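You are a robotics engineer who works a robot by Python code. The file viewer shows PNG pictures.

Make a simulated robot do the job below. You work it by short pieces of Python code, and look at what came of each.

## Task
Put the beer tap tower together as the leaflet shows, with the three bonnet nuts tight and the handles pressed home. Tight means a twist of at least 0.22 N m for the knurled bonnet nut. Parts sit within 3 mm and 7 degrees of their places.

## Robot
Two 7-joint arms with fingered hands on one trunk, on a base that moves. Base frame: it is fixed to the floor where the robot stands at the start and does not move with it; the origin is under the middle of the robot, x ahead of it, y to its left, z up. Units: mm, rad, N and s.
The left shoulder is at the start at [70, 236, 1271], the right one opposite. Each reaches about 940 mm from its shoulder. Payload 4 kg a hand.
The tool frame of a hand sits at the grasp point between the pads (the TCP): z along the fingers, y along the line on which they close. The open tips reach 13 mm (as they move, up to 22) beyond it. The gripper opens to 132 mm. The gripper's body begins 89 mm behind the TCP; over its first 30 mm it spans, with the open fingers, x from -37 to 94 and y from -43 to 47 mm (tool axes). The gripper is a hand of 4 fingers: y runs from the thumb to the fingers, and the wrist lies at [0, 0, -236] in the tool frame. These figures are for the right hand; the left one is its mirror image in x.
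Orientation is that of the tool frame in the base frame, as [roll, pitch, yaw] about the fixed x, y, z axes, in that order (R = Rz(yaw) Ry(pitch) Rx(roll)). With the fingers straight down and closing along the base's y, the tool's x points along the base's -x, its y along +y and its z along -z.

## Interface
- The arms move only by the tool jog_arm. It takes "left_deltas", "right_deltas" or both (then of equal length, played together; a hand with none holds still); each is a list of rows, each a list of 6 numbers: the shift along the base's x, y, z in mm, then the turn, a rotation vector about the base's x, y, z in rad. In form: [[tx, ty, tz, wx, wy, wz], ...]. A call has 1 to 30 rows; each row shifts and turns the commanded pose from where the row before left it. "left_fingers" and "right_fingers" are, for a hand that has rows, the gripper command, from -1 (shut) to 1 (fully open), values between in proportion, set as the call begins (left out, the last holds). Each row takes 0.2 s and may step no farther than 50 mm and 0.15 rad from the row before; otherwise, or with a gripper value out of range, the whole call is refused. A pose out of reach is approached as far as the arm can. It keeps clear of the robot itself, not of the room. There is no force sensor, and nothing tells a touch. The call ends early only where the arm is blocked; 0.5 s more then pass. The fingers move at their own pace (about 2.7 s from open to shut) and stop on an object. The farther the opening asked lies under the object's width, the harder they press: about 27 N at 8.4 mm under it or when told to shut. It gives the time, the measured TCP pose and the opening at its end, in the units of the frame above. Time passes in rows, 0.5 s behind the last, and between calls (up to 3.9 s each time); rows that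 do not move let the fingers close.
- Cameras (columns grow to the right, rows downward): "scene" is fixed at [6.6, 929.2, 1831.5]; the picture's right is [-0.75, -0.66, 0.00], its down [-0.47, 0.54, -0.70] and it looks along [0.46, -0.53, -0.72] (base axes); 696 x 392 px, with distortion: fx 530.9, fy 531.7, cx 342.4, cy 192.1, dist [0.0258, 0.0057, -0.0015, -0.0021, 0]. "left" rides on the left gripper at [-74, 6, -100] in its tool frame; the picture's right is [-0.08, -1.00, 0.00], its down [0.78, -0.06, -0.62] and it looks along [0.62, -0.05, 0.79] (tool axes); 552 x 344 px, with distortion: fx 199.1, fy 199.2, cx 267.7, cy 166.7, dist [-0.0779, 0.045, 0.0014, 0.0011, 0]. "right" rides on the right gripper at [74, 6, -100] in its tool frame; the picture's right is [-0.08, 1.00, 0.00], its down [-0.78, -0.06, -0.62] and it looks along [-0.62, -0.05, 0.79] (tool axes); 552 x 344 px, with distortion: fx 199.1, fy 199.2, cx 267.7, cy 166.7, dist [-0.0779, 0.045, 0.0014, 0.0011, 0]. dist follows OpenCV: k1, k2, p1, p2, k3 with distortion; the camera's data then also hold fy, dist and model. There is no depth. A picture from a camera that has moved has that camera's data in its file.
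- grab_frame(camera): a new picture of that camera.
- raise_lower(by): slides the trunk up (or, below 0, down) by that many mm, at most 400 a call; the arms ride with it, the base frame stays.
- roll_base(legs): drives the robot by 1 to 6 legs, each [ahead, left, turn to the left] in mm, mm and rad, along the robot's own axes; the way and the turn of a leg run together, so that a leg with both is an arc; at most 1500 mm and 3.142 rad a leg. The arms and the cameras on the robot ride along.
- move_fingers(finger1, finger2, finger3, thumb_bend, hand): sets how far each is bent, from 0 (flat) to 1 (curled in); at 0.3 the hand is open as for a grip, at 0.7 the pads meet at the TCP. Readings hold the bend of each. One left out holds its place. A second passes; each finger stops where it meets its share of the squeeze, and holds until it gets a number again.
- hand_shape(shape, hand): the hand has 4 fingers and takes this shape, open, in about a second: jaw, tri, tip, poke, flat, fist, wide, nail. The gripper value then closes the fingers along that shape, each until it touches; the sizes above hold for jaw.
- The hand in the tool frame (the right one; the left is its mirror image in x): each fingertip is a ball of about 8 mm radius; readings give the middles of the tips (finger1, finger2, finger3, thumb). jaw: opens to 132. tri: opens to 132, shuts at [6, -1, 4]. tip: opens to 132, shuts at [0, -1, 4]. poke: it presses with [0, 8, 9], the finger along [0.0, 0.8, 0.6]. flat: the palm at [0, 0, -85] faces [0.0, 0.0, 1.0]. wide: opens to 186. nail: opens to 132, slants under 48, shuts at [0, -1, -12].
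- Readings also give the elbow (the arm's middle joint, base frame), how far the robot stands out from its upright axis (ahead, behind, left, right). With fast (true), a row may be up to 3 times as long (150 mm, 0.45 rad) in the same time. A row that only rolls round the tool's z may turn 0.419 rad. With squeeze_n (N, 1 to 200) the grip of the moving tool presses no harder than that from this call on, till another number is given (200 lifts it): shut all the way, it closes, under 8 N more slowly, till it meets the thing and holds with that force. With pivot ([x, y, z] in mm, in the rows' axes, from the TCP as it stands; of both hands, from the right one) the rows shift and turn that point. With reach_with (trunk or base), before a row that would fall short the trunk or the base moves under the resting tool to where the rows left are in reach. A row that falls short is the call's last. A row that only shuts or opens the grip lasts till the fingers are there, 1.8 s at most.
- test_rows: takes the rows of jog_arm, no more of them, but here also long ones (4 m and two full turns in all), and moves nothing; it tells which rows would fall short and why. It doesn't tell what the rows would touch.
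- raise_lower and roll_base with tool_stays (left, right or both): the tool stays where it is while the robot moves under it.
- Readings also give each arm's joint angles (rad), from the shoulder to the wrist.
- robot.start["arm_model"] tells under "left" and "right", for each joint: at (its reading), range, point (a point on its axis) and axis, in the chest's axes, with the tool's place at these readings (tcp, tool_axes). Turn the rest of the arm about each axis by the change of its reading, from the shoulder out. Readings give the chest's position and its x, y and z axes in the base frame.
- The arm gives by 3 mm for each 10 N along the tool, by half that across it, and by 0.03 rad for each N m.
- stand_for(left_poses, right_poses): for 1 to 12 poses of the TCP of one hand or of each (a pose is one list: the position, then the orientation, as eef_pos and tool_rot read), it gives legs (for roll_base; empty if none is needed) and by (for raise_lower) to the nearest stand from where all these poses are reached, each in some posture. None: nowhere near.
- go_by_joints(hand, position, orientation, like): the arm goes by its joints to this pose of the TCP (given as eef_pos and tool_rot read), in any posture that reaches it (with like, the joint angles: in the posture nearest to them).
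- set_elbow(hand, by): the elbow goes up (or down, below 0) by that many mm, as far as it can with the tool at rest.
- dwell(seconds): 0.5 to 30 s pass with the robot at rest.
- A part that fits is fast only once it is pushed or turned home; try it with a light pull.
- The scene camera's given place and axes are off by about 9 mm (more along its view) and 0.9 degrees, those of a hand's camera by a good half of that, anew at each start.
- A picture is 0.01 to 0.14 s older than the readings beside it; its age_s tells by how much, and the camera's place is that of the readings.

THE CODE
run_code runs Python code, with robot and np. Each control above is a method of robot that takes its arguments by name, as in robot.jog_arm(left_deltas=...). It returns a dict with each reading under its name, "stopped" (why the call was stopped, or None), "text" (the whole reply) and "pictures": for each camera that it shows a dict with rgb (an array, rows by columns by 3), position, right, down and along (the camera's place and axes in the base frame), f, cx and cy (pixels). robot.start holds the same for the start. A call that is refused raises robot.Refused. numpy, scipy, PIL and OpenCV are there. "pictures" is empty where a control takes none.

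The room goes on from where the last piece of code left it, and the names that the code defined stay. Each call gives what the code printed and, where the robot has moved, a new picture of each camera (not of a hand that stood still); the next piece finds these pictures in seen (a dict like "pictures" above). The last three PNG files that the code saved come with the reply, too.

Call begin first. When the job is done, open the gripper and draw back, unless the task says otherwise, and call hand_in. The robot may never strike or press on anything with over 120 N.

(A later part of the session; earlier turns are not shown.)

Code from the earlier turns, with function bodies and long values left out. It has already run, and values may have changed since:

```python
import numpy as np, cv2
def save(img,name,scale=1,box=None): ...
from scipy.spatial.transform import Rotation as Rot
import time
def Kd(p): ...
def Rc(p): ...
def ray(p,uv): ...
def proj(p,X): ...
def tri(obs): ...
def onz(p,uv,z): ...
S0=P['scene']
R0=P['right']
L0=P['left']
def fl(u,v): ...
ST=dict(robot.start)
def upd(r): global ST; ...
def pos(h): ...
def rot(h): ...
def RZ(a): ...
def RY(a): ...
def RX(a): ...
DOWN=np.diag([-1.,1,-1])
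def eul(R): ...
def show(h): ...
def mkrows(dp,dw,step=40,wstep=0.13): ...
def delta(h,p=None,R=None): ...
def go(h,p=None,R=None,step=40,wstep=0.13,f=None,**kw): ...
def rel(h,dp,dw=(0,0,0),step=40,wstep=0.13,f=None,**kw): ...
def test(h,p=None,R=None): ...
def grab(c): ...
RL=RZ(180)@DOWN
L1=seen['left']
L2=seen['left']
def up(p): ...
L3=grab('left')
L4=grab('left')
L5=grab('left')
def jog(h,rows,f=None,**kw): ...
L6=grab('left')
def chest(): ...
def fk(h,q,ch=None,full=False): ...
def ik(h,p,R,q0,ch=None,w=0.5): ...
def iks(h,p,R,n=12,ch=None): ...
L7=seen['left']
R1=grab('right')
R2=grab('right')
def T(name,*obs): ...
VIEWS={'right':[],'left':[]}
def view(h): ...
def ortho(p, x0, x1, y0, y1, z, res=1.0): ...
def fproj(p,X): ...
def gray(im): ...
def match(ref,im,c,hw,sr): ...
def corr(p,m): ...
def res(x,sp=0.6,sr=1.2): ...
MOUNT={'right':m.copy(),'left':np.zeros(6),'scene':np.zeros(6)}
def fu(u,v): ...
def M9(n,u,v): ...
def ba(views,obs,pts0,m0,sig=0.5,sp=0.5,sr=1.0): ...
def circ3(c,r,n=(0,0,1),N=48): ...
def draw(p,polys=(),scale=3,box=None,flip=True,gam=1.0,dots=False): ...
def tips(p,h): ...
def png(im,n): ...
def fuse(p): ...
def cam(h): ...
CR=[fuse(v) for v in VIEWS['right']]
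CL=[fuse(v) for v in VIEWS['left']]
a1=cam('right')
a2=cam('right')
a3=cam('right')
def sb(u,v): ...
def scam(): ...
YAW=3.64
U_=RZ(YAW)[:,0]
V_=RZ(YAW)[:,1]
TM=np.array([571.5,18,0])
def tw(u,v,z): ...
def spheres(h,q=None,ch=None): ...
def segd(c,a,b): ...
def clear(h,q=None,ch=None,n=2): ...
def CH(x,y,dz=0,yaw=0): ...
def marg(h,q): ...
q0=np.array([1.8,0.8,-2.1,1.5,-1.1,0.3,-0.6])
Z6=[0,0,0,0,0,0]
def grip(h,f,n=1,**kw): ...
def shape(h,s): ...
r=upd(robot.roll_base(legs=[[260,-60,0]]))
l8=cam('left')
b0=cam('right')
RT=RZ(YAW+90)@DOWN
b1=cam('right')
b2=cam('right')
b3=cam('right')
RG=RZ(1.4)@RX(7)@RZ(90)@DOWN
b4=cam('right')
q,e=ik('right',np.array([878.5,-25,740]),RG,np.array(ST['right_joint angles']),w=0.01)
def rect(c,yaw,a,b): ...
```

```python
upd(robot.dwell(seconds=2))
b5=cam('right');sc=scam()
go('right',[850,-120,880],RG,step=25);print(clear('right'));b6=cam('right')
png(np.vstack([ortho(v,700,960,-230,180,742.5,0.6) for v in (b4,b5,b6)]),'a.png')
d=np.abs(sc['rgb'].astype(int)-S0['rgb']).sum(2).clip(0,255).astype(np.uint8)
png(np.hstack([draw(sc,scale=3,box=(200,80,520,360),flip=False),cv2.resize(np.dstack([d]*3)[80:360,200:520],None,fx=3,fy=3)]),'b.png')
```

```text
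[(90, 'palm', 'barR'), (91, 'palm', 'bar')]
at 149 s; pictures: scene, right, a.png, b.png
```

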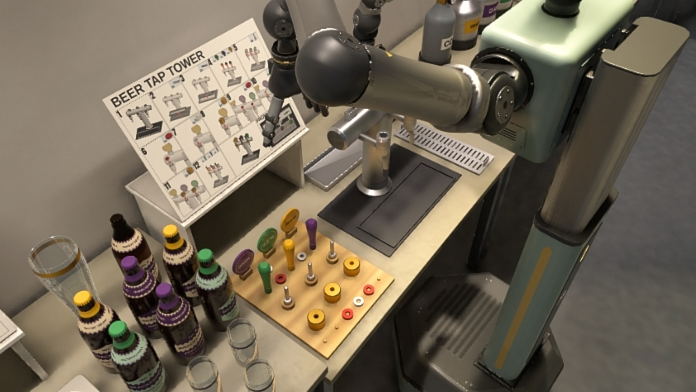

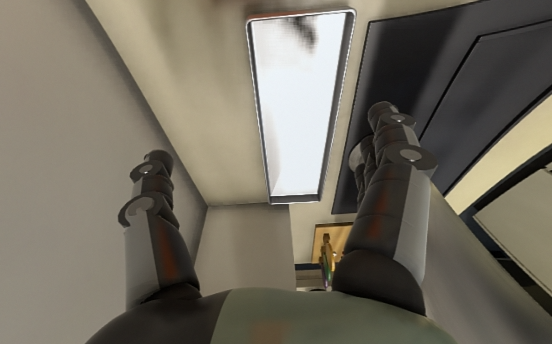

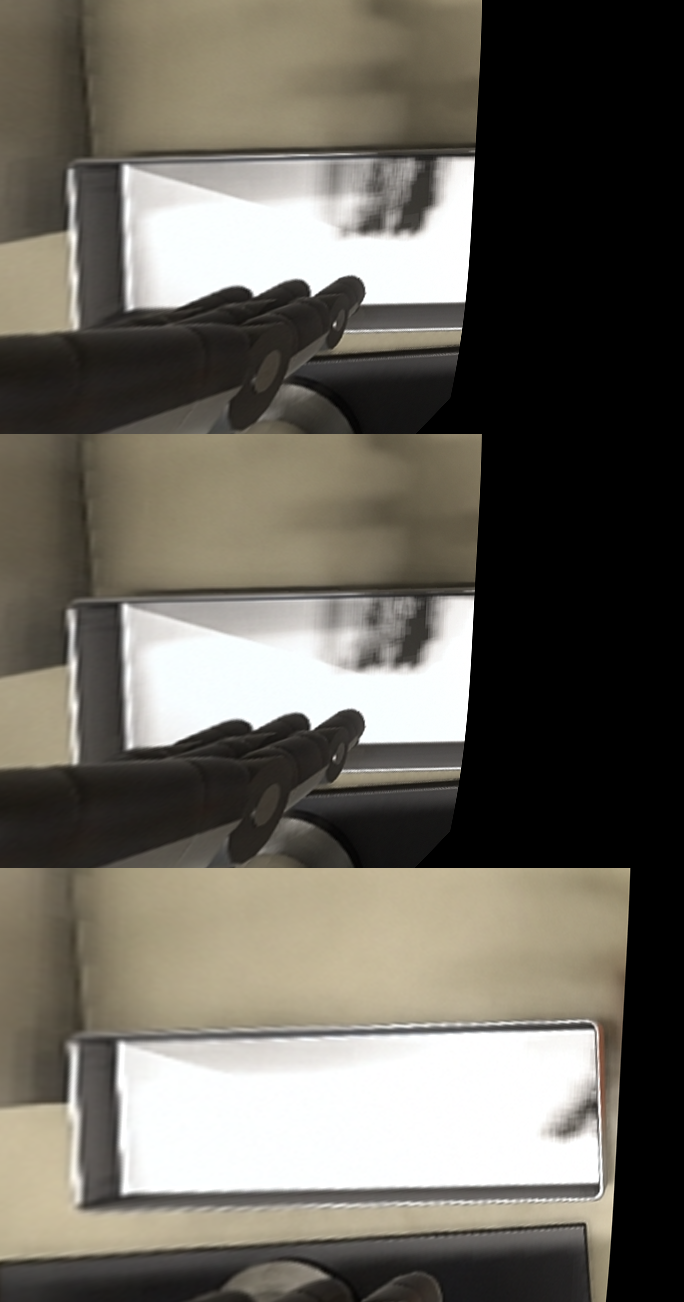

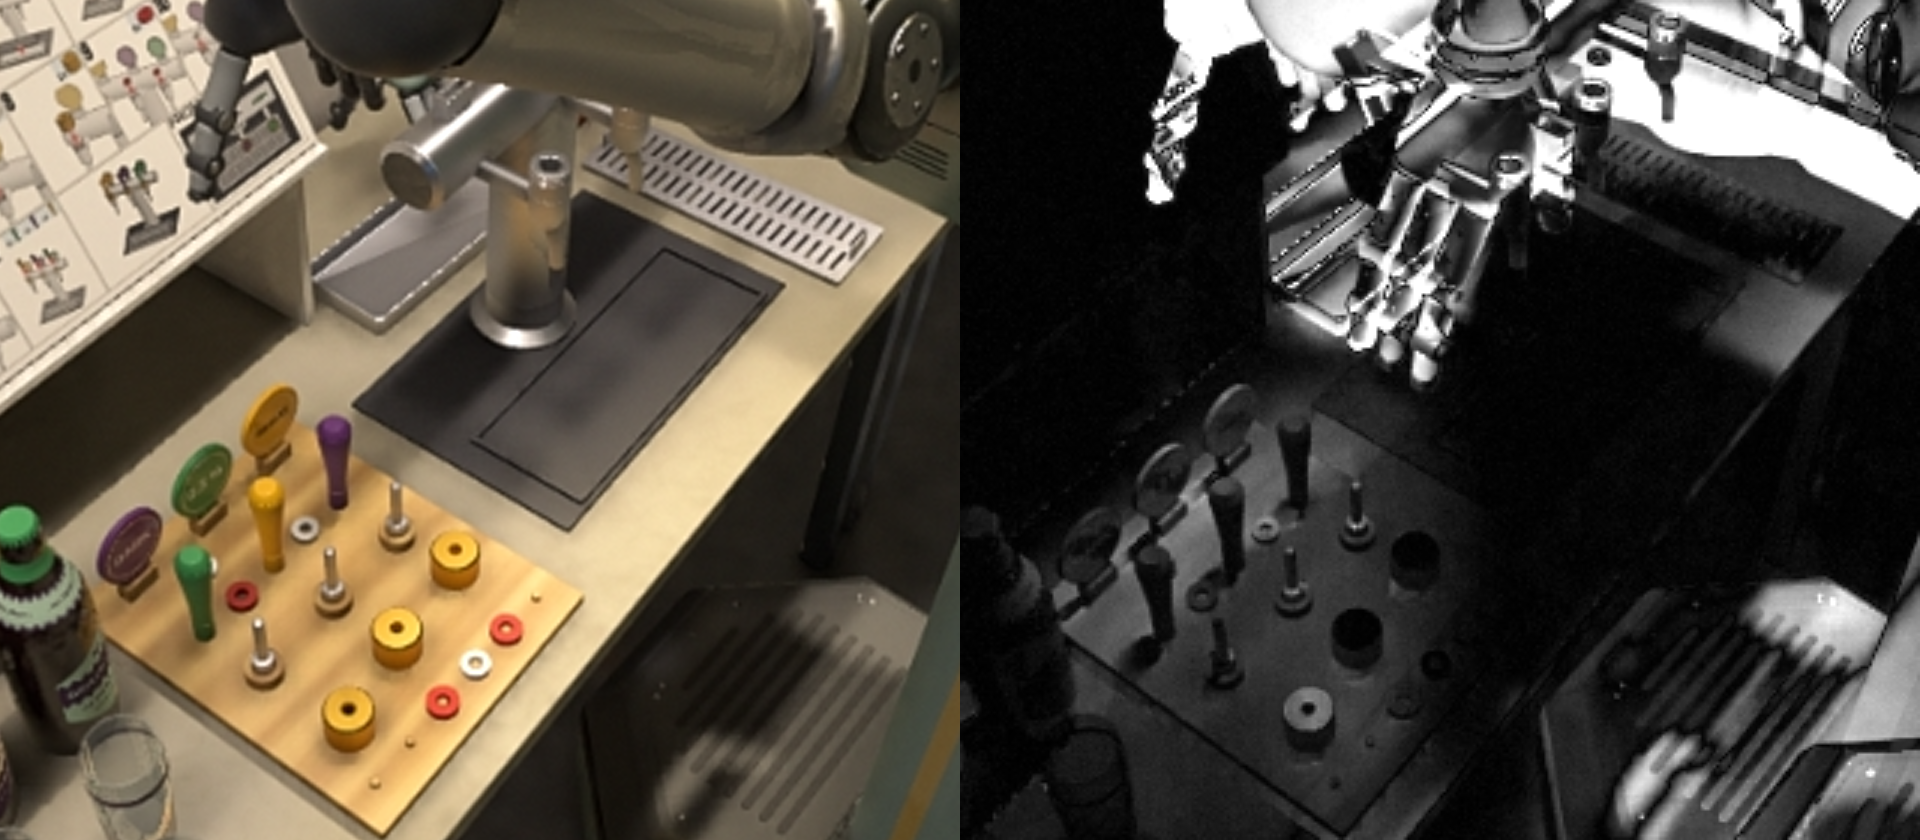

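```python
show('right')
for lean in(7,10,14):
  for y in(-22,-35):
    R=RZ(1.3)@RX(lean)@RZ(90)@DOWN
    q,e=ik('right',np.array([811,y,740]),R,np.array(ST['right_joint angles']),w=0.01);print(lean,y,q.round(2).tolist(),round(e),clear('right',q,n=3))
go('right',[815,-70,850],RG,step=25);show('right');print(clear('right'))
go('right',[812,-28,800],RG,step=20);show('right');print(clear('right'));b4=cam('right')
png(draw(b4,[rect([811,-22.5,742.5],1.3,107,319)],2),'a.png')
```

```text
right pos [ 851.4 -120.   881.6] rot [-179.7    6.9  -88.4] gap 131.5 q [1.742, 0.265, -2.089, 1.422, -1.004, 0.271, -0.4] elb [672.1, -360.6, 1303.7] t 149.5
7 -22 [1.44, -0.02, -2.14, 1.13, -0.89, 0.15, -0.36] 0 [(38, 'fore', 'bar'), (38, 'fore', 'barR'), (40, 'fore', 'slotR')]
7 -35 [1.45, 0.01, -2.16, 1.17, -0.87, 0.15, -0.35] 0 [(39, 'fore', 'bar'), (39, 'fore', 'barR'), (44, 'fore', 'slotR')]
10 -22 [1.44, 0.02, -2.14, 1.17, -0.83, 0.15, -0.36] 0 [(37, 'fore', 'bar'), (37, 'fore', 'barR'), (44, 'fore', 'slotR')]
10 -35 [1.46, 0.05, -2.16, 1.21, -0.81, 0.15, -0.35] 0 [(37, 'fore', 'barR'), (39, 'fore', 'bar'), (48, 'fore', 'slotR')]
14 -22 [1.44, 0.07, -2.14, 1.21, -0.76, 0.16, -0.37] 0 [(34, 'fore', 'barR'), (38, 'fore', 'bar'), (50, 'fore', 'slotR')]
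14 -35 [1.45, 0.1, -2.15, 1.24, -0.74, 0.16, -0.37] 0 [(36, 'fore', 'barR'), (40, 'fore', 'bar'), (56, 'fore', 'slotR')]
right pos [811.5 -69.  848.2] rot [-179.7    6.8  -88.5] gap 131.5 q [1.656, 0.182, -2.065, 1.459, -0.983, 0.162, -0.29] elb [679.6, -333.4, 1282.1] t 150.4
[(57, 'palm', 'bar'), (60, 'palm', 'barR')]
right pos [815.3 -28.1 802. ] rot [179.7   7.1 -88.6] gap 131.5 q [1.548, 0.047, -2.087, 1.274, -0.944, 0.162, -0.311] elb [678.7, -285.4, 1248.0] t 151.7
[(66, 'wrist', 'bar'), (71, 'flange', 'bar')]
at 152 s; pictures: scene, right, a.png
```

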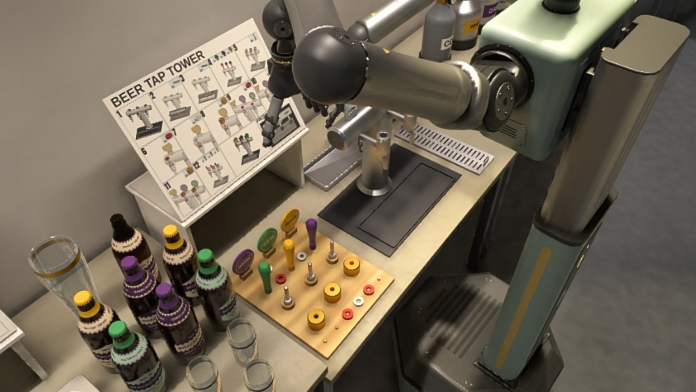

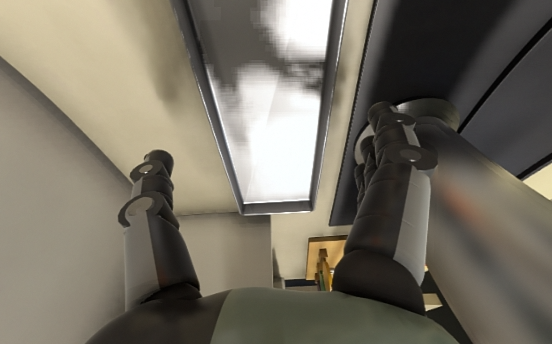

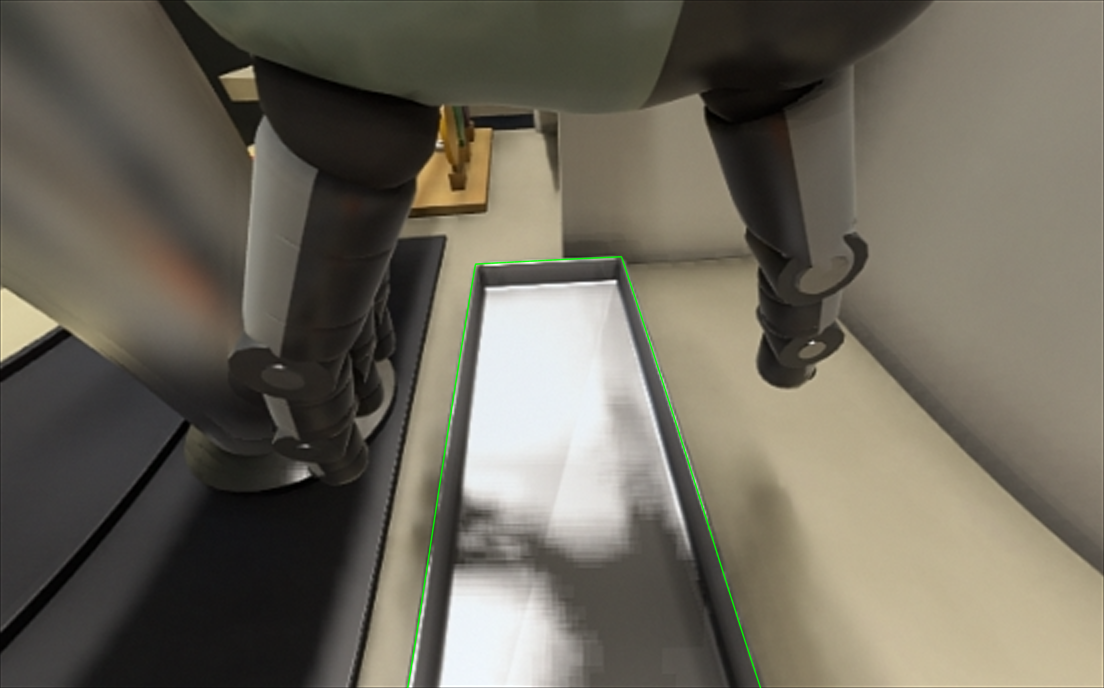

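```python
def go(h,p=None,R=None,step=40,wstep=0.13,f=None,settle=2,**kw):
    dp,dw=delta(h,p,R)
    return jog(h,mkrows(dp,dw,step,wstep)+[Z6]*settle,f,**kw)
def rel(h,dp,dw=(0,0,0),step=40,wstep=0.13,f=None,settle=2,**kw):
    return jog(h,mkrows(np.array(dp,float),np.array(dw,float),step,wstep)+[Z6]*settle,f,**kw)
grip('right',0.92,3);show('right')
RG=RZ(1.3)@RX(6)@RZ(90)@DOWN
go('right',[811.5,-23,760],RG,step=15);show('right');print(clear('right'))
b4=cam('right')
go('right',[811.5,-22,740],RG,step=8);show('right');print(clear('right'))
b5=cam('right')
png(np.hstack([draw(b,[rect([811,-22.5,742.5],1.3,107,319)],2,(60,60,500,344)) for b in(b4,b5)]),'a.png')
```

```text
right pos [814.2 -28.5 801.9] rot [179.7   7.1 -89.1] gap 127.3 q [1.548, 0.047, -2.087, 1.271, -0.946, 0.164, -0.307] elb [678.7, -285.4, 1248.0] t 153.0
right pos [811.2 -20.7 759.1] rot [179.7   5.8 -88.5] gap 126.2 q [1.466, -0.021, -2.129, 1.157, -0.918, 0.152, -0.344] elb [675.2, -262.8, 1218.2] t 154.1
[(51, 'fore', 'slotR'), (53, 'fore', 'bar')]
right pos [811.9 -22.5 740.2] rot [-179.9    6.2  -88.6] gap 126.2 q [1.429, -0.026, -2.143, 1.124, -0.888, 0.14, -0.363] elb [671.4, -261.5, 1204.3] t 155.2
[(40, 'fore', 'bar'), (40, 'fore', 'barR')]
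at 155 s; pictures: scene, right, a.png
```

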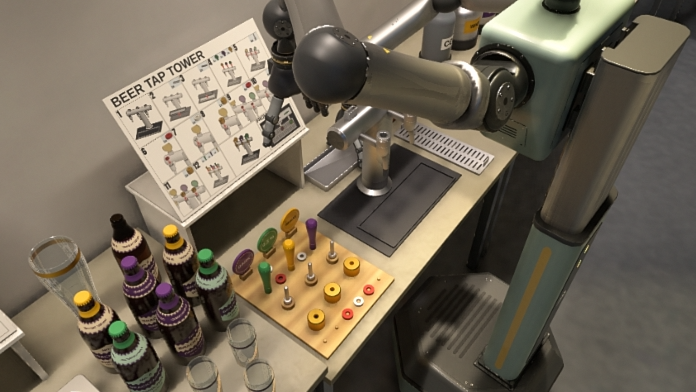

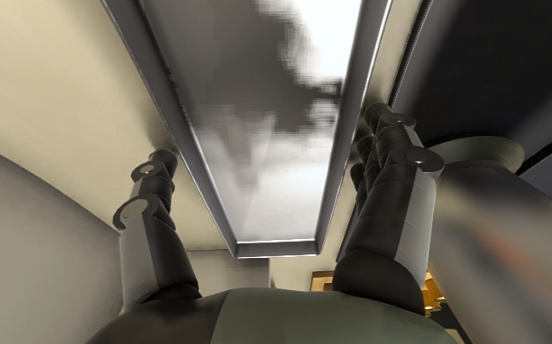

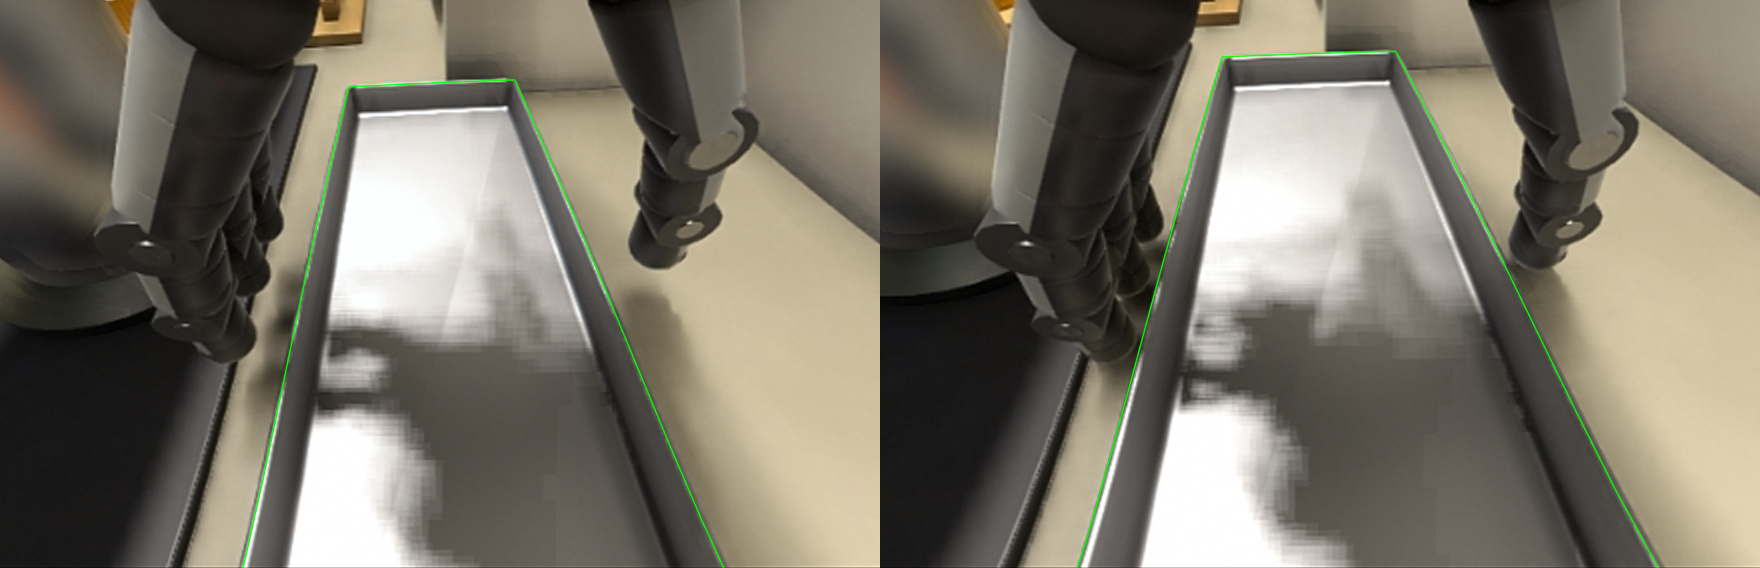

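```python
go('right',[811.5,-22,738.5],RG,step=8)
grip('right',-1,4,squeeze_n=25);show('right');print(ST['right_fingertips'])
b5=cam('right')
rel('right',[0,0,25],step=6);show('right');print(ST['right_fingertips'])
b6=cam('right')
dz=b6['tp']-b5['tp']
png(np.hstack([draw(b5,[rect([811,-22.5,742.5],1.3,107,319)],2,(60,60,500,344)),draw(b6,[rect(np.array([811,-22.5,742.5])+dz,1.3,107,319)],2,(60,60,500,344))]),'a.png')
```

```text
right pos [811.8 -22.9 738.4] rot [-180.     6.2  -89. ] gap 106.1 q [1.426, -0.028, -2.143, 1.117, -0.89, 0.138, -0.358] elb [673.6, -259.7, 1203.9] t 158.0
[[23.2, 61.4, 6.0], [-0.3, 61.1, 5.4], [-23.3, 60.9, 5.6], [0.4, -61.0, 4.3]]
right pos [809.8 -24.  765. ] rot [180.    6.2 -89. ] gap 105.3 q [1.477, -0.009, -2.133, 1.183, -0.908, 0.143, -0.323] elb [676.7, -266.5, 1222.1] t 159.5
[[23.2, 61.4, 6.0], [-0.3, 61.1, 5.4], [-23.3, 60.9, 5.6], [0.4, -61.0, 4.3]]
at 160 s; pictures: scene, right, a.png
```

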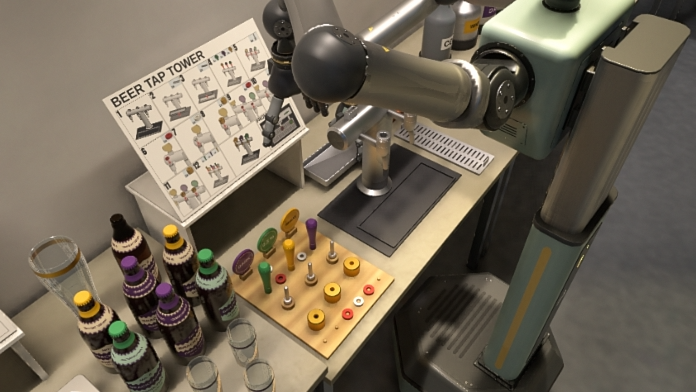

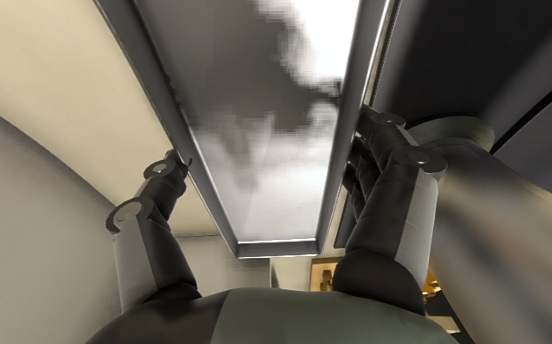

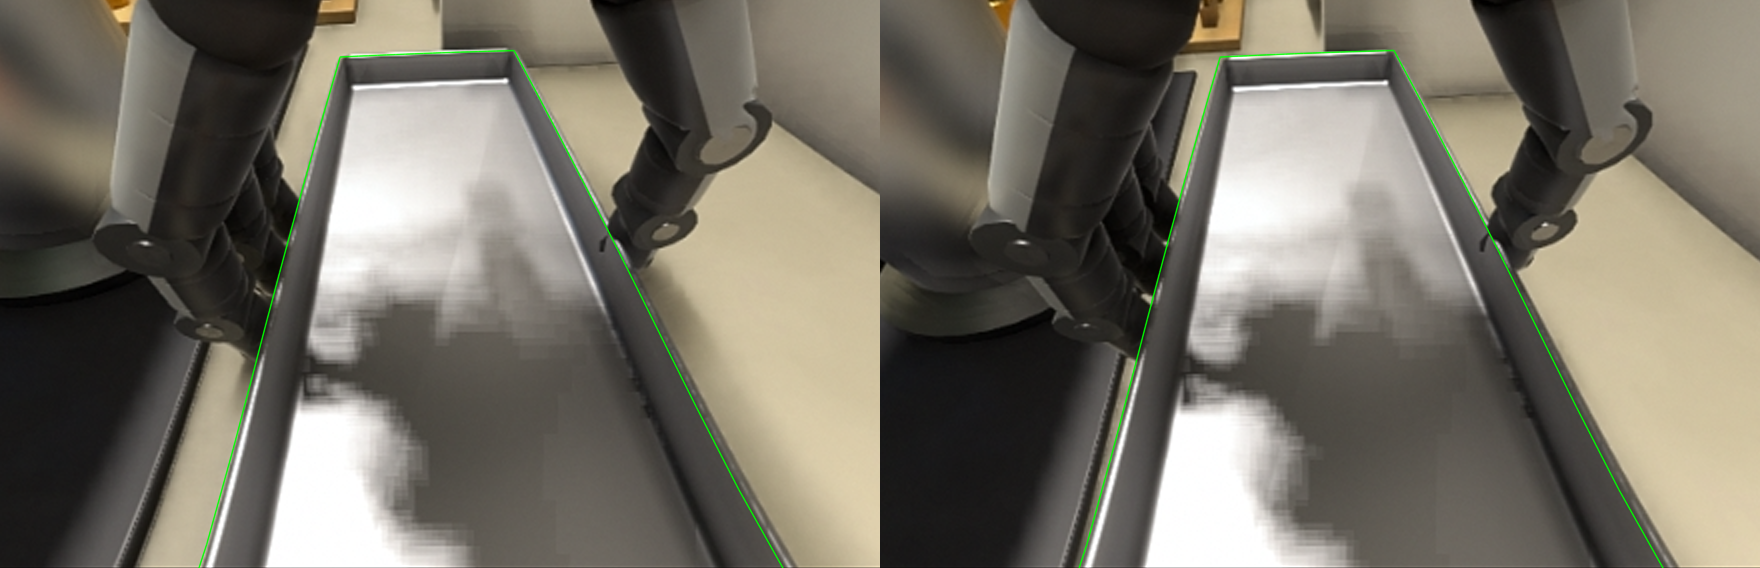

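```python
TRAY_T=(b5['tR'].T@(np.array([811,-22.5,742.5])-b5['tp']),b5['tR'].T@RZ(1.3))
print(TRAY_T[0])
go('right',[811,-24,805],step=12,settle=0)
go('right',[811,-285,805],step=20);show('right');print(clear('right'))
go('right',[700,-285,805],step=20);show('right');print(clear('right'))
SEAT=np.array([546,16.5,726])
for b in[(0,100,-100),(0,200,-100),(0,300,-100),(0,200,0),(50,300,0),(0,350,-200),(0,-100,-100)]:
  o=[]
  for tilt in(0,8,12):
    R=RZ(YAW)@RY(-tilt)@RX(6)@RZ(90)@DOWN
    q,e=ik('right',SEAT+[0,0,16+53*np.sin(np.radians(tilt))],R,q0,CH(*b),w=0.3)
    o.append((round(e),marg('right',q)[0].item(),clear('right',q,CH(*b),1)[0]))
  print(b,o)
```

```text
[-1.3  0.9 -2.7]
right pos [ 809.  -287.4  803. ] rot [180.    6.2 -89. ] gap 105.3 q [1.625, 0.634, -2.19, 1.567, -0.895, 0.108, -0.648] elb [629.6, -480.6, 1273.2] t 164.4
[(134, 'palm', 'barR'), (135, 'wrist', 'barR')]
right pos [ 700.8 -282.3  805.2] rot [180.    6.2 -89. ] gap 105.3 q [1.595, 0.829, -2.143, 1.962, -0.948, -0.136, -0.525] elb [588.1, -532.8, 1263.6] t 166.1
[(87, 'palm', 'barR'), (89, 'flange', 'barR')]
(0, 100, -100) [(0, 0.4, (-23, 'wrist', 'tapM')), (0, 0.41, (1, 'flange', 'spoutM')), (0, 0.42, (11, 'flange', 'spoutM'))]
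(0, 200, -100) [(0, 0.38, (-23, 'wrist', 'tapM')), (0, 0.4, (1, 'flange', 'spoutM')), (0, 0.41, (11, 'flange', 'spoutM'))]
(0, 300, -100) [(0, 0.35, (-23, 'wrist', 'tapM')), (0, 0.4, (1, 'flange', 'spoutM')), (0, 0.43, (11, 'flange', 'spoutM'))]
(0, 200, 0) [(0, 0.46, (-23, 'wrist', 'tapM')), (0, 0.55, (1, 'flange', 'spoutM')), (0, 0.55, (11, 'flange', 'spoutM'))]
(50, 300, 0) [(0, 0.45, (-23, 'wrist', 'tapM')), (0, 0.56, (1, 'flange', 'spoutM')), (0, 0.61, (11, 'flange', 'spoutM'))]
(0, 350, -200) [(0, 0.27, (-23, 'wrist', 'tapM')), (0, 0.28, (1, 'flange', 'spoutM')), (0, 0.29, (11, 'flange', 'spoutM'))]
(0, -100, -100) [(0, 0.22, (-23, 'wrist', 'tapM')), (0, 0.3, (1, 'flange', 'spoutM')), (0, 0.32, (11, 'flange', 'spoutM'))]
at 166 s; pictures: scene, right
```

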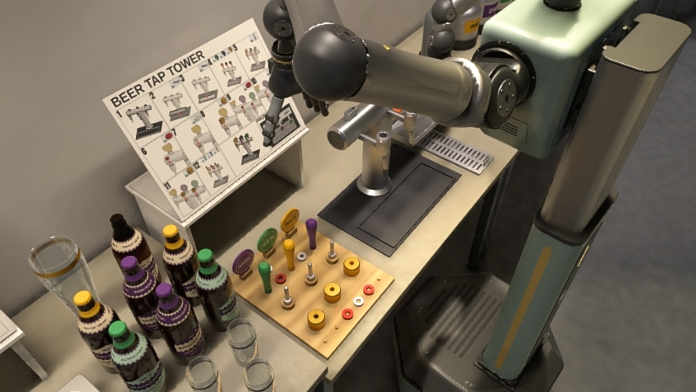

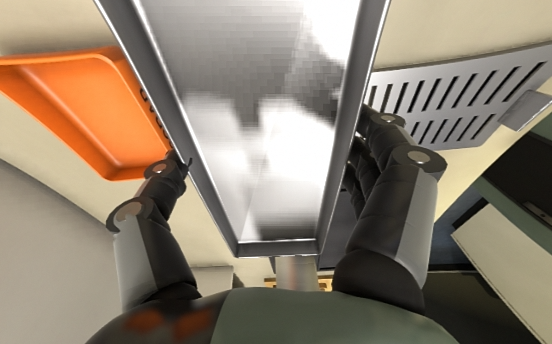

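```python
upd(robot.roll_base(legs=[[-260,0,0],[0,130,0]]));show('right');show('left');print(ST['robot x, y, heading'],clear('right'))
def tray_pose(c,R):  # hand pose that puts the rim centre at c with tray axes R
    Rh=R@TRAY_T[1].T;return np.array(c)-Rh@TRAY_T[0],Rh
p,R=tray_pose([450,10,800],RZ(YAW))
go('right',p,R,step=20);show('right');print(clear('right'))
go('left',[450,380,1000],RZ(-85)@RL)
go('left',[470,330,900],RZ(-85)@RL);show('left')
c1=cam('right');c2=cam('left')
png(draw(c2,scale=3),'a.png')
```

```text
right pos [ 439.7 -156.4  806.3] rot [-180.     6.3  -89.3] gap 105.3 q [1.597, 0.827, -2.143, 1.962, -0.948, -0.134, -0.525] elb [322.6, -405.3, 1263.0] t 169.5
left pos [ 413.   445.  1124.4] rot [179.8   0.1  -0.3] gap 132.1 q [2.813, 1.052, -2.557, 2.136, -1.454, 0.517, 0.838] elb [159.6, 599.7, 1445.3] t 169.5
[3.6, 68.2, -0.012] [(92, 'palm', 'spoutR'), (99, 'palm', 'tapR')]
right pos [448.9   9.5 799.7] rot [-179.9    6.3  -86.5] gap 105.3 q [1.501, 0.389, -2.019, 1.803, -1.011, -0.147, -0.267] elb [398.3, -275.7, 1240.3] t 172.1
[(59, 'palm', 'spoutM'), (69, 'wrist', 'tapM')]
left pos [468.5 328.4 897.9] rot [180.   -0.2 -85.1] gap 132.1 q [1.932, 0.817, -2.243, 2.026, -1.101, 0.047, -0.344] elb [321.3, 537.3, 1339.9] t 176.8
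at 177 s; pictures: scene, right, left, a.png
```

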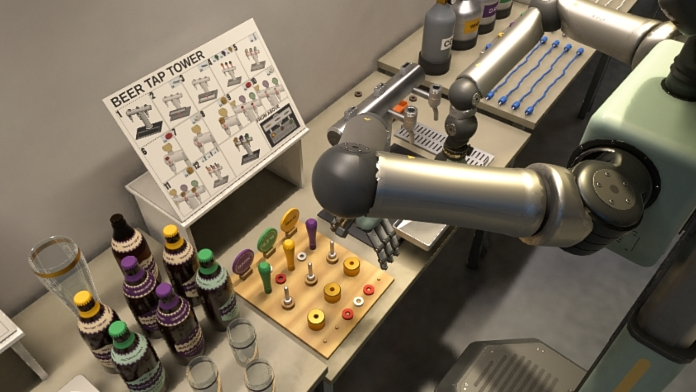

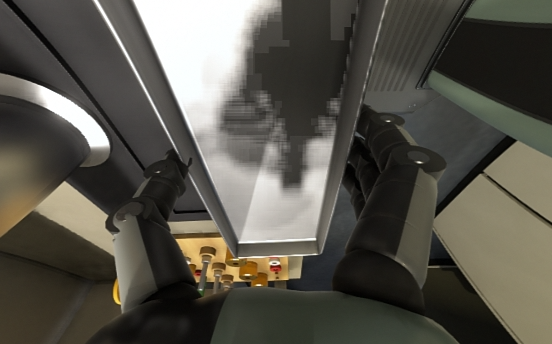

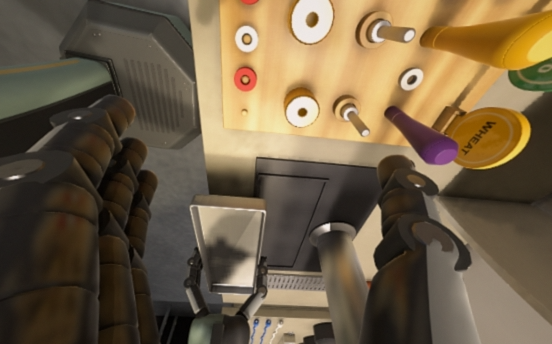

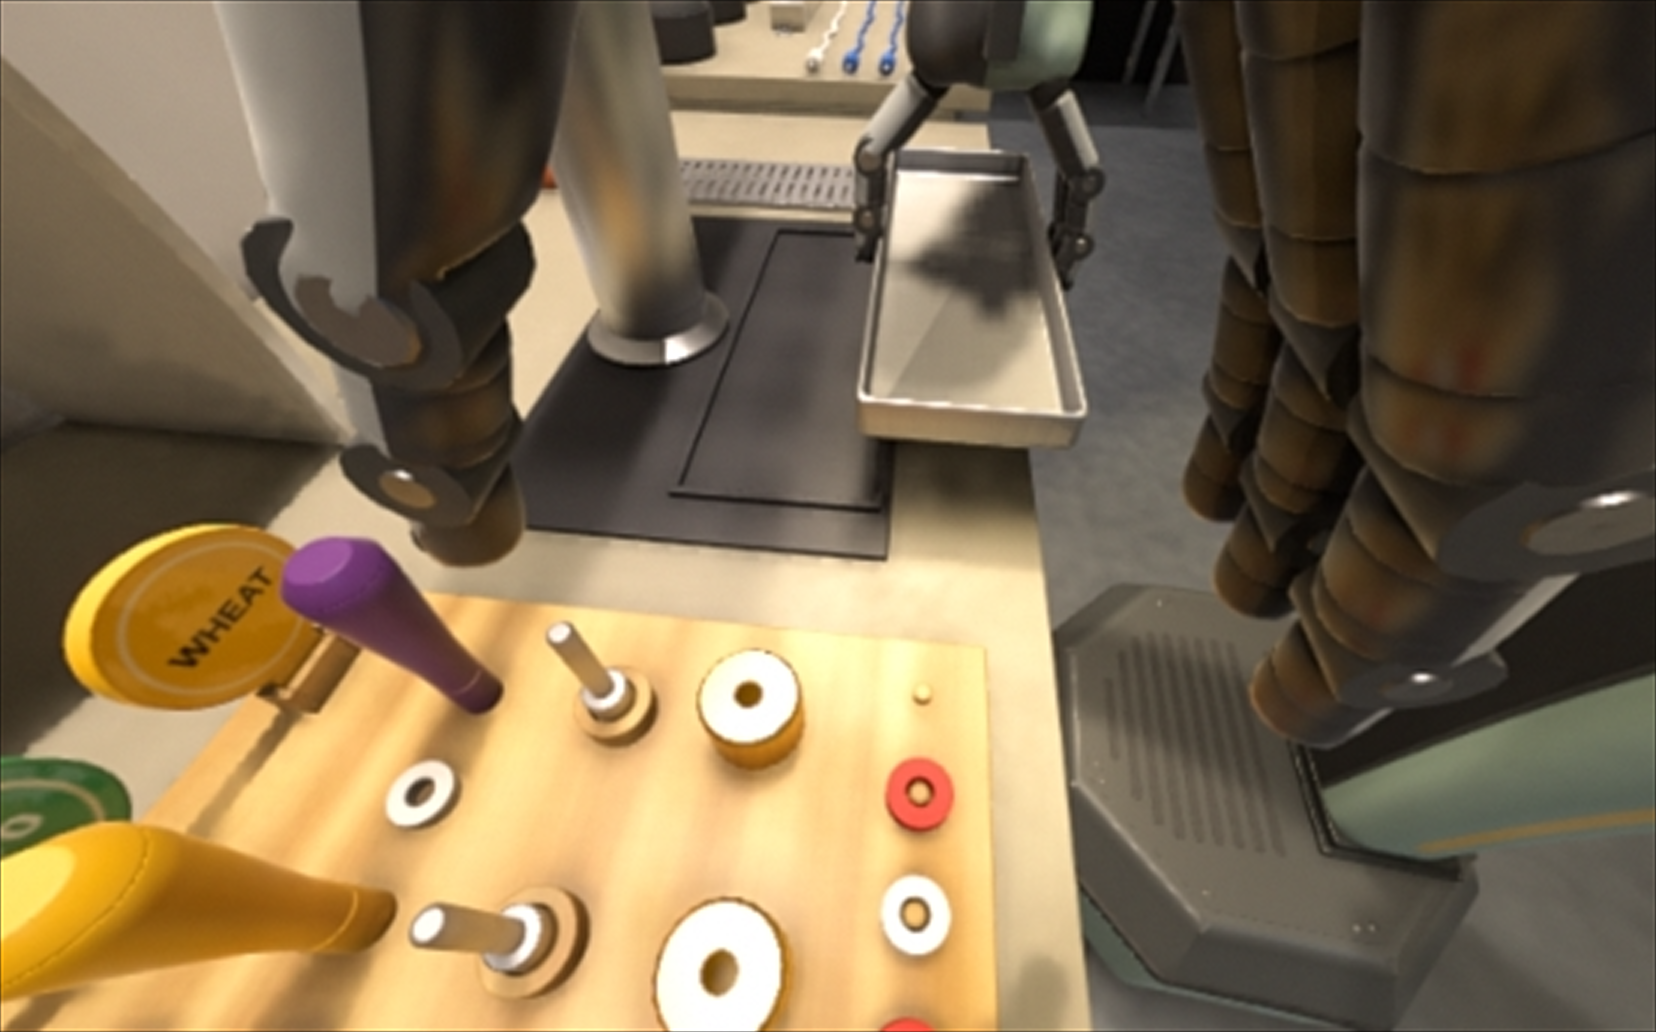

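```python
def uvz(X): X=np.array(X,float)-TM;return np.array([X@U_,X@V_,X[2]])
def prof(p,a,b,along,n=15,res=0.2):
    # mean brightness along the segment a->b, averaged over offsets 'along'
    L=np.linalg.norm(b-a);t=np.arange(0,L,res);acc=0
    g=cv2.cvtColor(p['rgb'],cv2.COLOR_RGB2GRAY).astype(np.float32)
    for s_ in np.linspace(-1,1,n):
        uv=fproj(p,a+np.outer(t/L,b-a)+s_*along).astype(np.float32)
        acc=acc+cv2.remap(g,uv[None,:,0],uv[None,:,1],cv2.INTER_CUBIC)[0]
    return t,acc/n
def dark(p,a,b,along):
    t,f=prof(p,a,b,along);i=f.argmin();base=np.median(f);thr=(base+f[i])/2
    l=i
    while l>0 and f[l]<thr:l-=1
    r=i
    while r<len(f)-1 and f[r]<thr:r+=1
    d=(b-a)/np.linalg.norm(b-a);return uvz(a+d*t[l])[:2],uvz(a+d*t[r])[:2]
z=726
for nm,p in(('c2',c2),('a1',a1),('a2',a2),('CR3',CR[3]),('CR8',CR[8]),('CR7',CR[7]),('CL3',CL[3])):
    print(nm,'cam',uvz(p['position']))
    print('  left rib',*dark(p,tw(0,145,z),tw(0,180,z),U_*15),' right rib',*dark(p,tw(0,-180,z),tw(0,-145,z),U_*15))
    print('  far rib L',*dark(p,tw(15,110,z),tw(50,110,z),V_*25),' far rib R',*dark(p,tw(15,-120,z),tw(50,-120,z),V_*25))
def orthoT(p,u0,u1,v0,v1,z,res=0.5):
    us=np.arange(u1,u0,-res);vs=np.arange(v1,v0,-res);A,B=np.meshgrid(us,vs,indexing='ij')
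    Pw=(TM+A[...,None]*U_+B[...,None]*V_+[0,0,z]).reshape(-1,3)
    uv=fproj(p,Pw).reshape(len(us),len(vs),2).astype(np.float32)
    return cv2.remap(p['rgb'],uv[...,0],uv[...,1],cv2.INTER_CUBIC)
png(np.vstack([(255*(orthoT(p,-100,50,-200,200,726,0.3)/255.)**.7).astype(np.uint8) for p in(c2,CR[7])]),'a.png')
```

```text
c2 cam [-86.6 383.  985.2]
  left rib [  0.  160.8] [  0.  165.8]  right rib [  -0.  -176.2] [  -0. -166.]
  far rib L [ 36.2 110. ] [ 40. 110.]  far rib R [  36.2 -120. ] [  41.4 -120. ]
a1 cam [-174.9  -98.2 1226.1]
  left rib [  0.  157.2] [  0.  161.6]  right rib [  -0.  -164.4] [   0. -161.]
  far rib L [ 30.2 110. ] [ 34. 110.]  far rib R [  31. -120.] [  34.8 -120. ]
a2 cam [-149.3   18.9 1226.2]
  left rib [  0.  157.2] [  0.  161.2]  right rib [  -0.  -165.8] [   0. -162.]
  far rib L [ 30. 110.] [ 33.6 110. ]  far rib R [  30.6 -120. ] [  34. -120.]
CR3 cam [ -80.4 -418.2 1066.3]
  left rib [ -0.  155.8] [  0.  164.2]  right rib [  -0.  -167.6] [  -0.  -163.4]
  far rib L [ 29. 110.] [ 33.8 110. ]  far rib R [  30. -120.] [  33.6 -120. ]
CR8 cam [-152.2 -368.1  999.6]
  left rib [  0.  156.6] [  0.  165.8]  right rib [  -0.  -167.6] [   0.  -163.6]
  far rib L [ 29.4 110. ] [ 33.6 110. ]  far rib R [  30.2 -120. ] [  34.2 -120. ]
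CR7 cam [-219.8 -317.4  953.8]
  left rib [  0. 145.] [  0. 145.]  right rib [  -0.  -168.2] [  -0. -164.]
  far rib L [ 15. 110.] [ 15. 110.]  far rib R [  30.4 -120. ] [  34.2 -120. ]
CL3 cam [-63.1 431.  986.1]
  left rib [  0.  160.6] [ -0.  166.2]  right rib [  -0.  -173.8] [  -0. -163.]
  far rib L [ 34.4 110. ] [ 38.2 110. ]  far rib R [  33.6 -120. ] [  38.6 -120. ]
at 177 s; pictures: a.png
```

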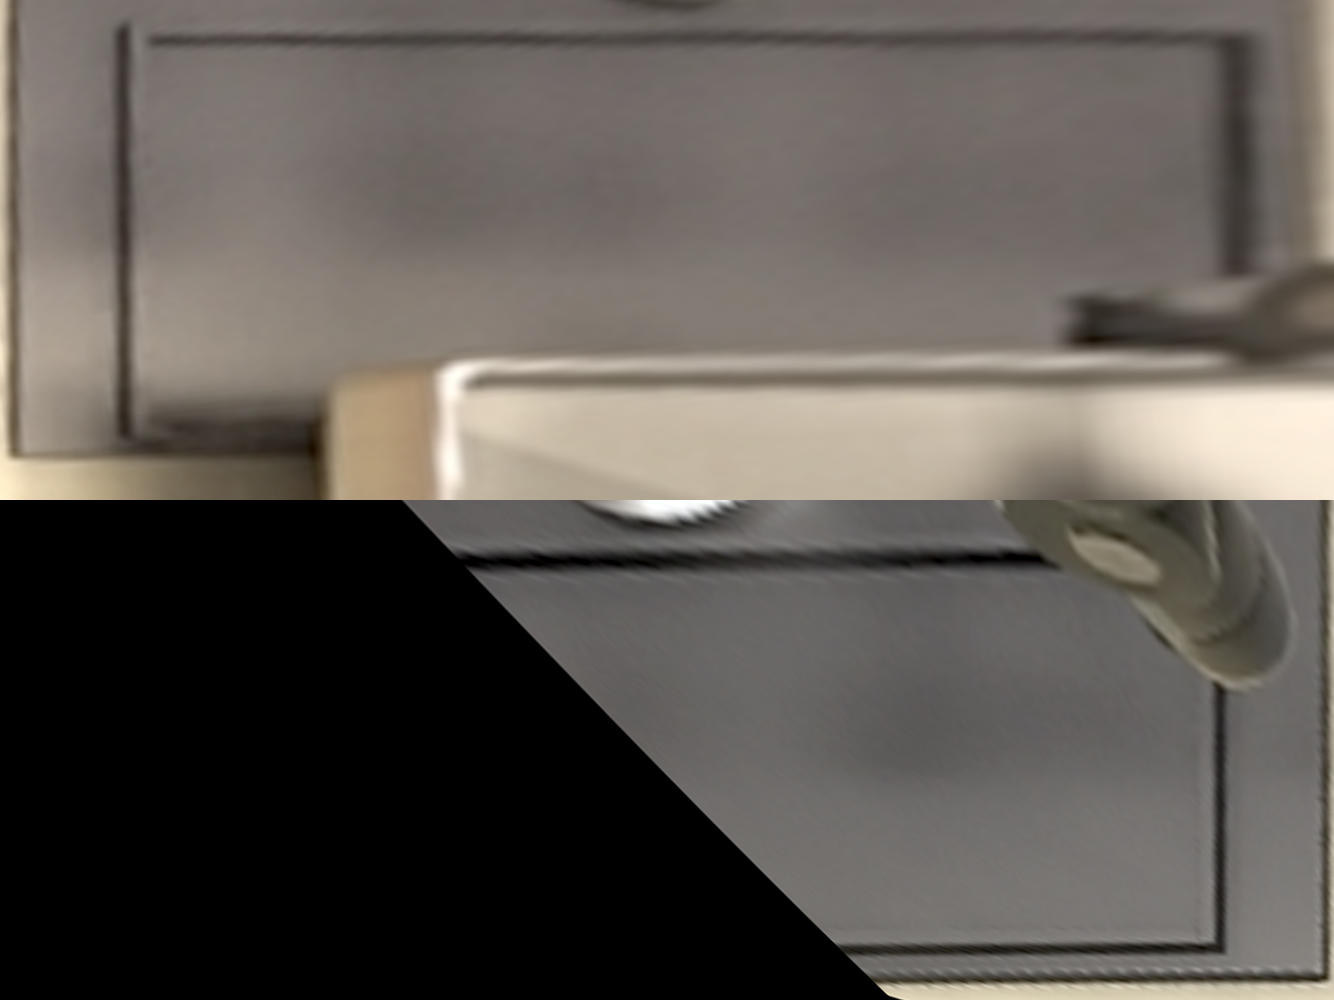

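```python
from scipy.sparse import lil_matrix
def rawfuse(p,h):
    if 'tp' in p:
        old=MOUNT[h];MOUNT[h]=np.zeros(6);q=fuse(p);MOUNT[h]=old
    else: q=dict(p);q['h']=h
    return q
BV=[rawfuse(p,'left') for p in VIEWS['left']+[L0,L1,L2,L3,L4,L5,L6,L7,l8['raw'],c2['raw']]]+[rawfuse(p,'right') for p in VIEWS['right']+[R0,R1,R2,a1['raw'],a2['raw'],a3['raw'],b0['raw']]]
def handmask(h):
    ims=np.array([cv2.cvtColor(v['rgb'],cv2.COLOR_RGB2GRAY) for v in BV if v['h']==h]).astype(float)
    m=np.zeros(ims.shape[1:],np.uint8)
    if h=='left': polys=[[(0,150),(50,115),(115,90),(140,110),(162,180),(165,344),(0,344)],[(372,150),(410,150),(445,180),(478,250),(485,344),(355,344)]]
    else: polys=[[(365,98),(400,98),(442,150),(432,300),(465,344),(80,344),(120,300),(115,200),(145,145),(178,148),(205,285),(330,285),(350,160)]]
    for p_ in polys: cv2.fillPoly(m,[np.array(p_)],255)
    return 255-cv2.dilate(m,np.ones((7,7)))
HM={h:handmask(h) for h in('left','right')}
sift=cv2.SIFT_create(contrastThreshold=0.02,enable_precise_upscale=True) if 'enable_precise_upscale' in (cv2.SIFT_create.__doc__ or '') else cv2.SIFT_create(contrastThreshold=0.02)
print(cv2.__version__,'precise' if 'enable_precise_upscale' in (cv2.SIFT_create.__doc__ or '') else 'noprecise')
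def feats(v):
    k,d=sift.detectAndCompute(cv2.cvtColor(v['rgb'],cv2.COLOR_RGB2GRAY),HM[v['h']])
    ok=[i for i,a in enumerate(k) if a.size<12]
    uv=np.array([k[i].pt for i in ok]);d=d[ok];d=np.sqrt(d/d.sum(1,keepdims=True))
    K,D=Kd(v);n=cv2.undistortPointsIter(uv[:,None],K,D,None,None,(3,50,1e-9))[:,0]
    n=np.c_[n,np.ones(len(n))];return uv,d,n/np.linalg.norm(n,axis=1,keepdims=True)
FE=[feats(v) for v in BV];print([len(f[0]) for f in FE])
def pairs(BV,FE):
    out=[];C=[corr(v,MOUNT[v['h']]) for v in BV]
    for i in range(len(BV)):
        for j in range(i+1,len(BV)):
            b=C[j]['position']-C[i]['position']
            if np.linalg.norm(b)<15: continue
            S=FE[i][1]@FE[j][1].T;D=np.sqrt(np.maximum(2-2*S,0))
            o=np.argsort(D,1)[:,:2];ar=np.arange(len(D))
            ok=(D[ar,o[:,0]]<0.75*D[ar,o[:,1]])&(D.argmin(0)[o[:,0]]==ar)
            for a in ar[ok]:
                X,e=tri_d([(C[i],FE[i][2][a]),(C[j],FE[j][2][o[a,0]])])
                if e<0.015 and 300<X[0]<1200 and 690<X[2]<1300: out.append((i,a,j,o[a,0]))
    return out
def tri_d(ob):
    A=np.zeros((3,3));b=np.zeros(3);L=[]
    for p,n in ob:
        v=np.array([p['right'],p['down'],p['along']]).T@n;o=p['position'];M=np.eye(3)-np.outer(v,v);A+=M;b+=M@o;L.append((o,v))
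    X=np.linalg.solve(A+1e-9*np.eye(3),b)
    return X,max(np.linalg.norm((X-o)/np.linalg.norm(X-o)-v) for o,v in L)
t0=time.time();PR=pairs(BV,FE);print(len(PR),sum(BV[a]['h']!=BV[c]['h'] for a,b,c,d in PR),time.time()-t0)
```

```text
4.12.0 precise
[659, 480, 288, 408, 373, 406, 557, 516, 398, 269, 1039, 1102, 1099, 1053, 1015, 939, 1028, 1045, 386, 470, 422, 493, 343, 459, 313, 392, 513, 445, 532, 698, 729, 466, 702, 658, 734, 388]
8894 861 12.34555172920227
at 177 s; pictures: none, as the robot has not moved
```

```python
def tracks(PR):
    par={}
    def f(x):
        while par.setdefault(x,x)!=x: par[x]=par[par[x]];x=par[x]
        return x
    for i,a,j,b in PR: par[f((i,a))]=f((j,b))
    g={}
    for x in list(par): g.setdefault(f(x),[]).append(x)
    return [t for t in g.values() if len(t)>=3 and len({i for i,_ in t})==len(t)]
def gba(BV,FE,PR,bias=False,intr=False,it=12):
    C=[corr(v,MOUNT[v['h']]) for v in BV];TR=[];X0=[]
    for t in tracks(PR):
        X,e=tri_d([(C[i],FE[i][2][a]) for i,a in t])
        dirs=np.array([(X-C[i]['position'])/np.linalg.norm(X-C[i]['position']) for i,a in t])
        if e<0.02 and (dirs@dirs.T).min()<0.99: TR.append(t);X0.append(X)
    vi=np.array([i for t in TR for i,a in t]);pi=np.array([k for k,t in enumerate(TR) for _ in t]);uv=np.array([FE[i][0][a] for t in TR for i,a in t])
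    N=len(BV);hi=np.array([v['h']=='right' for v in BV]).astype(int)
    P0=np.array([v['position'] for v in BV],float);RR=np.array([Rc(v) for v in BV]);k1,k2,p1,p2,_=BV[0]['dist']
    sg=np.array([[.45]*3+[1.0]*3 if 'tp' in v else [.6]*3+[1.4]*3 for v in BV])
    def model(g,X):
        m=g[:12].reshape(2,6)[hi]+g[21:].reshape(N,6);I=g[15:21].reshape(2,3)[hi[vi]]
        Pp=P0+np.einsum('nij,nj->ni',RR,m[:,:3])+np.outer(1-hi,g[12:15]);R2=RR@Rot.from_rotvec(m[:,3:]/1000).as_matrix()
        Xc=np.einsum('nji,nj->ni',R2[vi],X[pi]-Pp[vi]);x=Xc[:,0]/Xc[:,2];y=Xc[:,1]/Xc[:,2];r2=x*x+y*y;s=1+k1*r2+k2*r2*r2
        return np.c_[(x*s+2*p1*x*y+p2*(r2+2*x*x))*(199.1+I[:,0])+267.7+I[:,1],(y*s+p1*(r2+2*y*y)+2*p2*x*y)*(199.2+I[:,0])+166.7+I[:,2]]-uv
    g=np.r_[MOUNT['left'],MOUNT['right'],np.zeros(9+6*N)];X=np.array(X0)
    pri=1/np.r_[[5,5,10,10,10,10]*2,[3 if bias else 1e-3]*3,[2 if intr else 1e-4]*6,sg.ravel()]**2
    for _ in range(it):
        r=model(g,X);w=1/(1+(np.linalg.norm(r,axis=1)/0.4)**2)/0.3**2
        Jg=np.zeros((len(r),2,len(g)))
        for k in range(21): d=np.zeros(len(g));d[k]=1e-3;Jg[:,:,k]=(model(g+d,X)-r)/1e-3
        for k in range(6):
            d=np.zeros(len(g));d[21+k::6]=1e-3;Jg[np.arange(len(r)),:,21+6*vi+k]=(model(g+d,X)-r)/1e-3
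        Jx=np.stack([(model(g,X+np.eye(3)[k]*1e-3)-r)/1e-3 for k in range(3)],-1)
        V=np.zeros((len(X),3,3));np.add.at(V,pi,np.einsum('n,nai,naj->nij',w,Jx,Jx));V+=1e-6*np.eye(3)
        W=np.zeros((len(X),3,len(g)));np.add.at(W,pi,np.einsum('n,nai,naj->nij',w,Jx,Jg))
        bx=np.zeros((len(X),3));np.add.at(bx,pi,np.einsum('n,nai,na->ni',w,Jx,r))
        J2=Jg.reshape(-1,len(g));w2=np.repeat(w,2);H=J2.T@(J2*w2[:,None])+np.diag(pri);bg=J2.T@(w2*r.ravel())+pri*g
        Vi=np.linalg.inv(V);VW=Vi@W
        Hs=H-W.reshape(-1,len(g)).T@VW.reshape(-1,len(g));bs=bg-np.einsum('pig,pi->g',VW,bx)
        dg=-np.linalg.solve(Hs,bs);g=g+dg;X=X-np.einsum('pij,pj->pi',Vi,bx)-VW@dg
    sd=np.sqrt(np.diag(np.linalg.inv(Hs)))
    print('pts',len(X),'obs',len(r),'median px',round(np.median(np.linalg.norm(r,axis=1)),3))
    print('L',g[:6],sd[:6],'\nR',g[6:12],sd[6:12],'\nbias',g[12:15],sd[12:15],'intr',g[15:21],sd[15:21].round(2),'view rms',np.sqrt((g[21:].reshape(N,6)**2).mean(0)))
    return g,X
g1,X1_=gba(BV,FE,PR)
g2,_=gba(BV,FE,PR,bias=True)
g3,_=gba(BV,FE,PR,bias=True,intr=True)
```

```text
pts 1039 obs 4398 median px 0.153
L [ 2.5 -2.6 17.5  0.7 -5.1 -3.9] [0.3 0.4 0.4 0.7 0.8 0.6] 
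R [ 3.4  2.3 -8.9 -5.3 -3.5  4.9] [0.4 0.4 0.5 0.8 0.7 0.6] 
bias [-0. -0. -0.] [0. 0. 0.] intr [-0. -0. -0. -0. -0. -0.] [0. 0. 0. 0. 0. 0.] view rms [0.3 0.4 0.4 0.8 0.8 0.7]
pts 1039 obs 4398 median px 0.153
L [ 2.8 -2.1 17.   0.8 -4.8 -4.6] [0.3 0.4 0.5 0.7 0.8 0.7] 
R [ 2.9  1.8 -8.1 -5.2 -3.4  4.3] [0.4 0.5 0.7 0.8 0.8 0.8] 
bias [-0.6 -2.1 -1.7] [0.7 0.7 1. ] intr [-0. -0. -0. -0.  0. -0.] [0. 0. 0. 0. 0. 0.] view rms [0.3 0.4 0.4 0.8 0.8 0.7]
pts 1039 obs 4398 median px 0.153
L [ 2.7 -2.5 17.4  1.5 -4.9 -4.4] [0.4 0.5 0.6 0.8 0.9 0.7] 
R [ 2.9  1.4 -8.  -4.8 -3.2  4.4] [0.5 0.6 0.8 0.9 0.8 0.8] 
bias [-0.6 -1.8 -1.4] [0.7 0.7 1. ] intr [-0.2 -0.1 -0.3 -0.1 -0.  -0.3] [0.2 0.2 0.2 0.2 0.2 0.2] view rms [0.3 0.4 0.4 0.8 0.8 0.7]
at 177 s; pictures: none, as the robot has not moved
```

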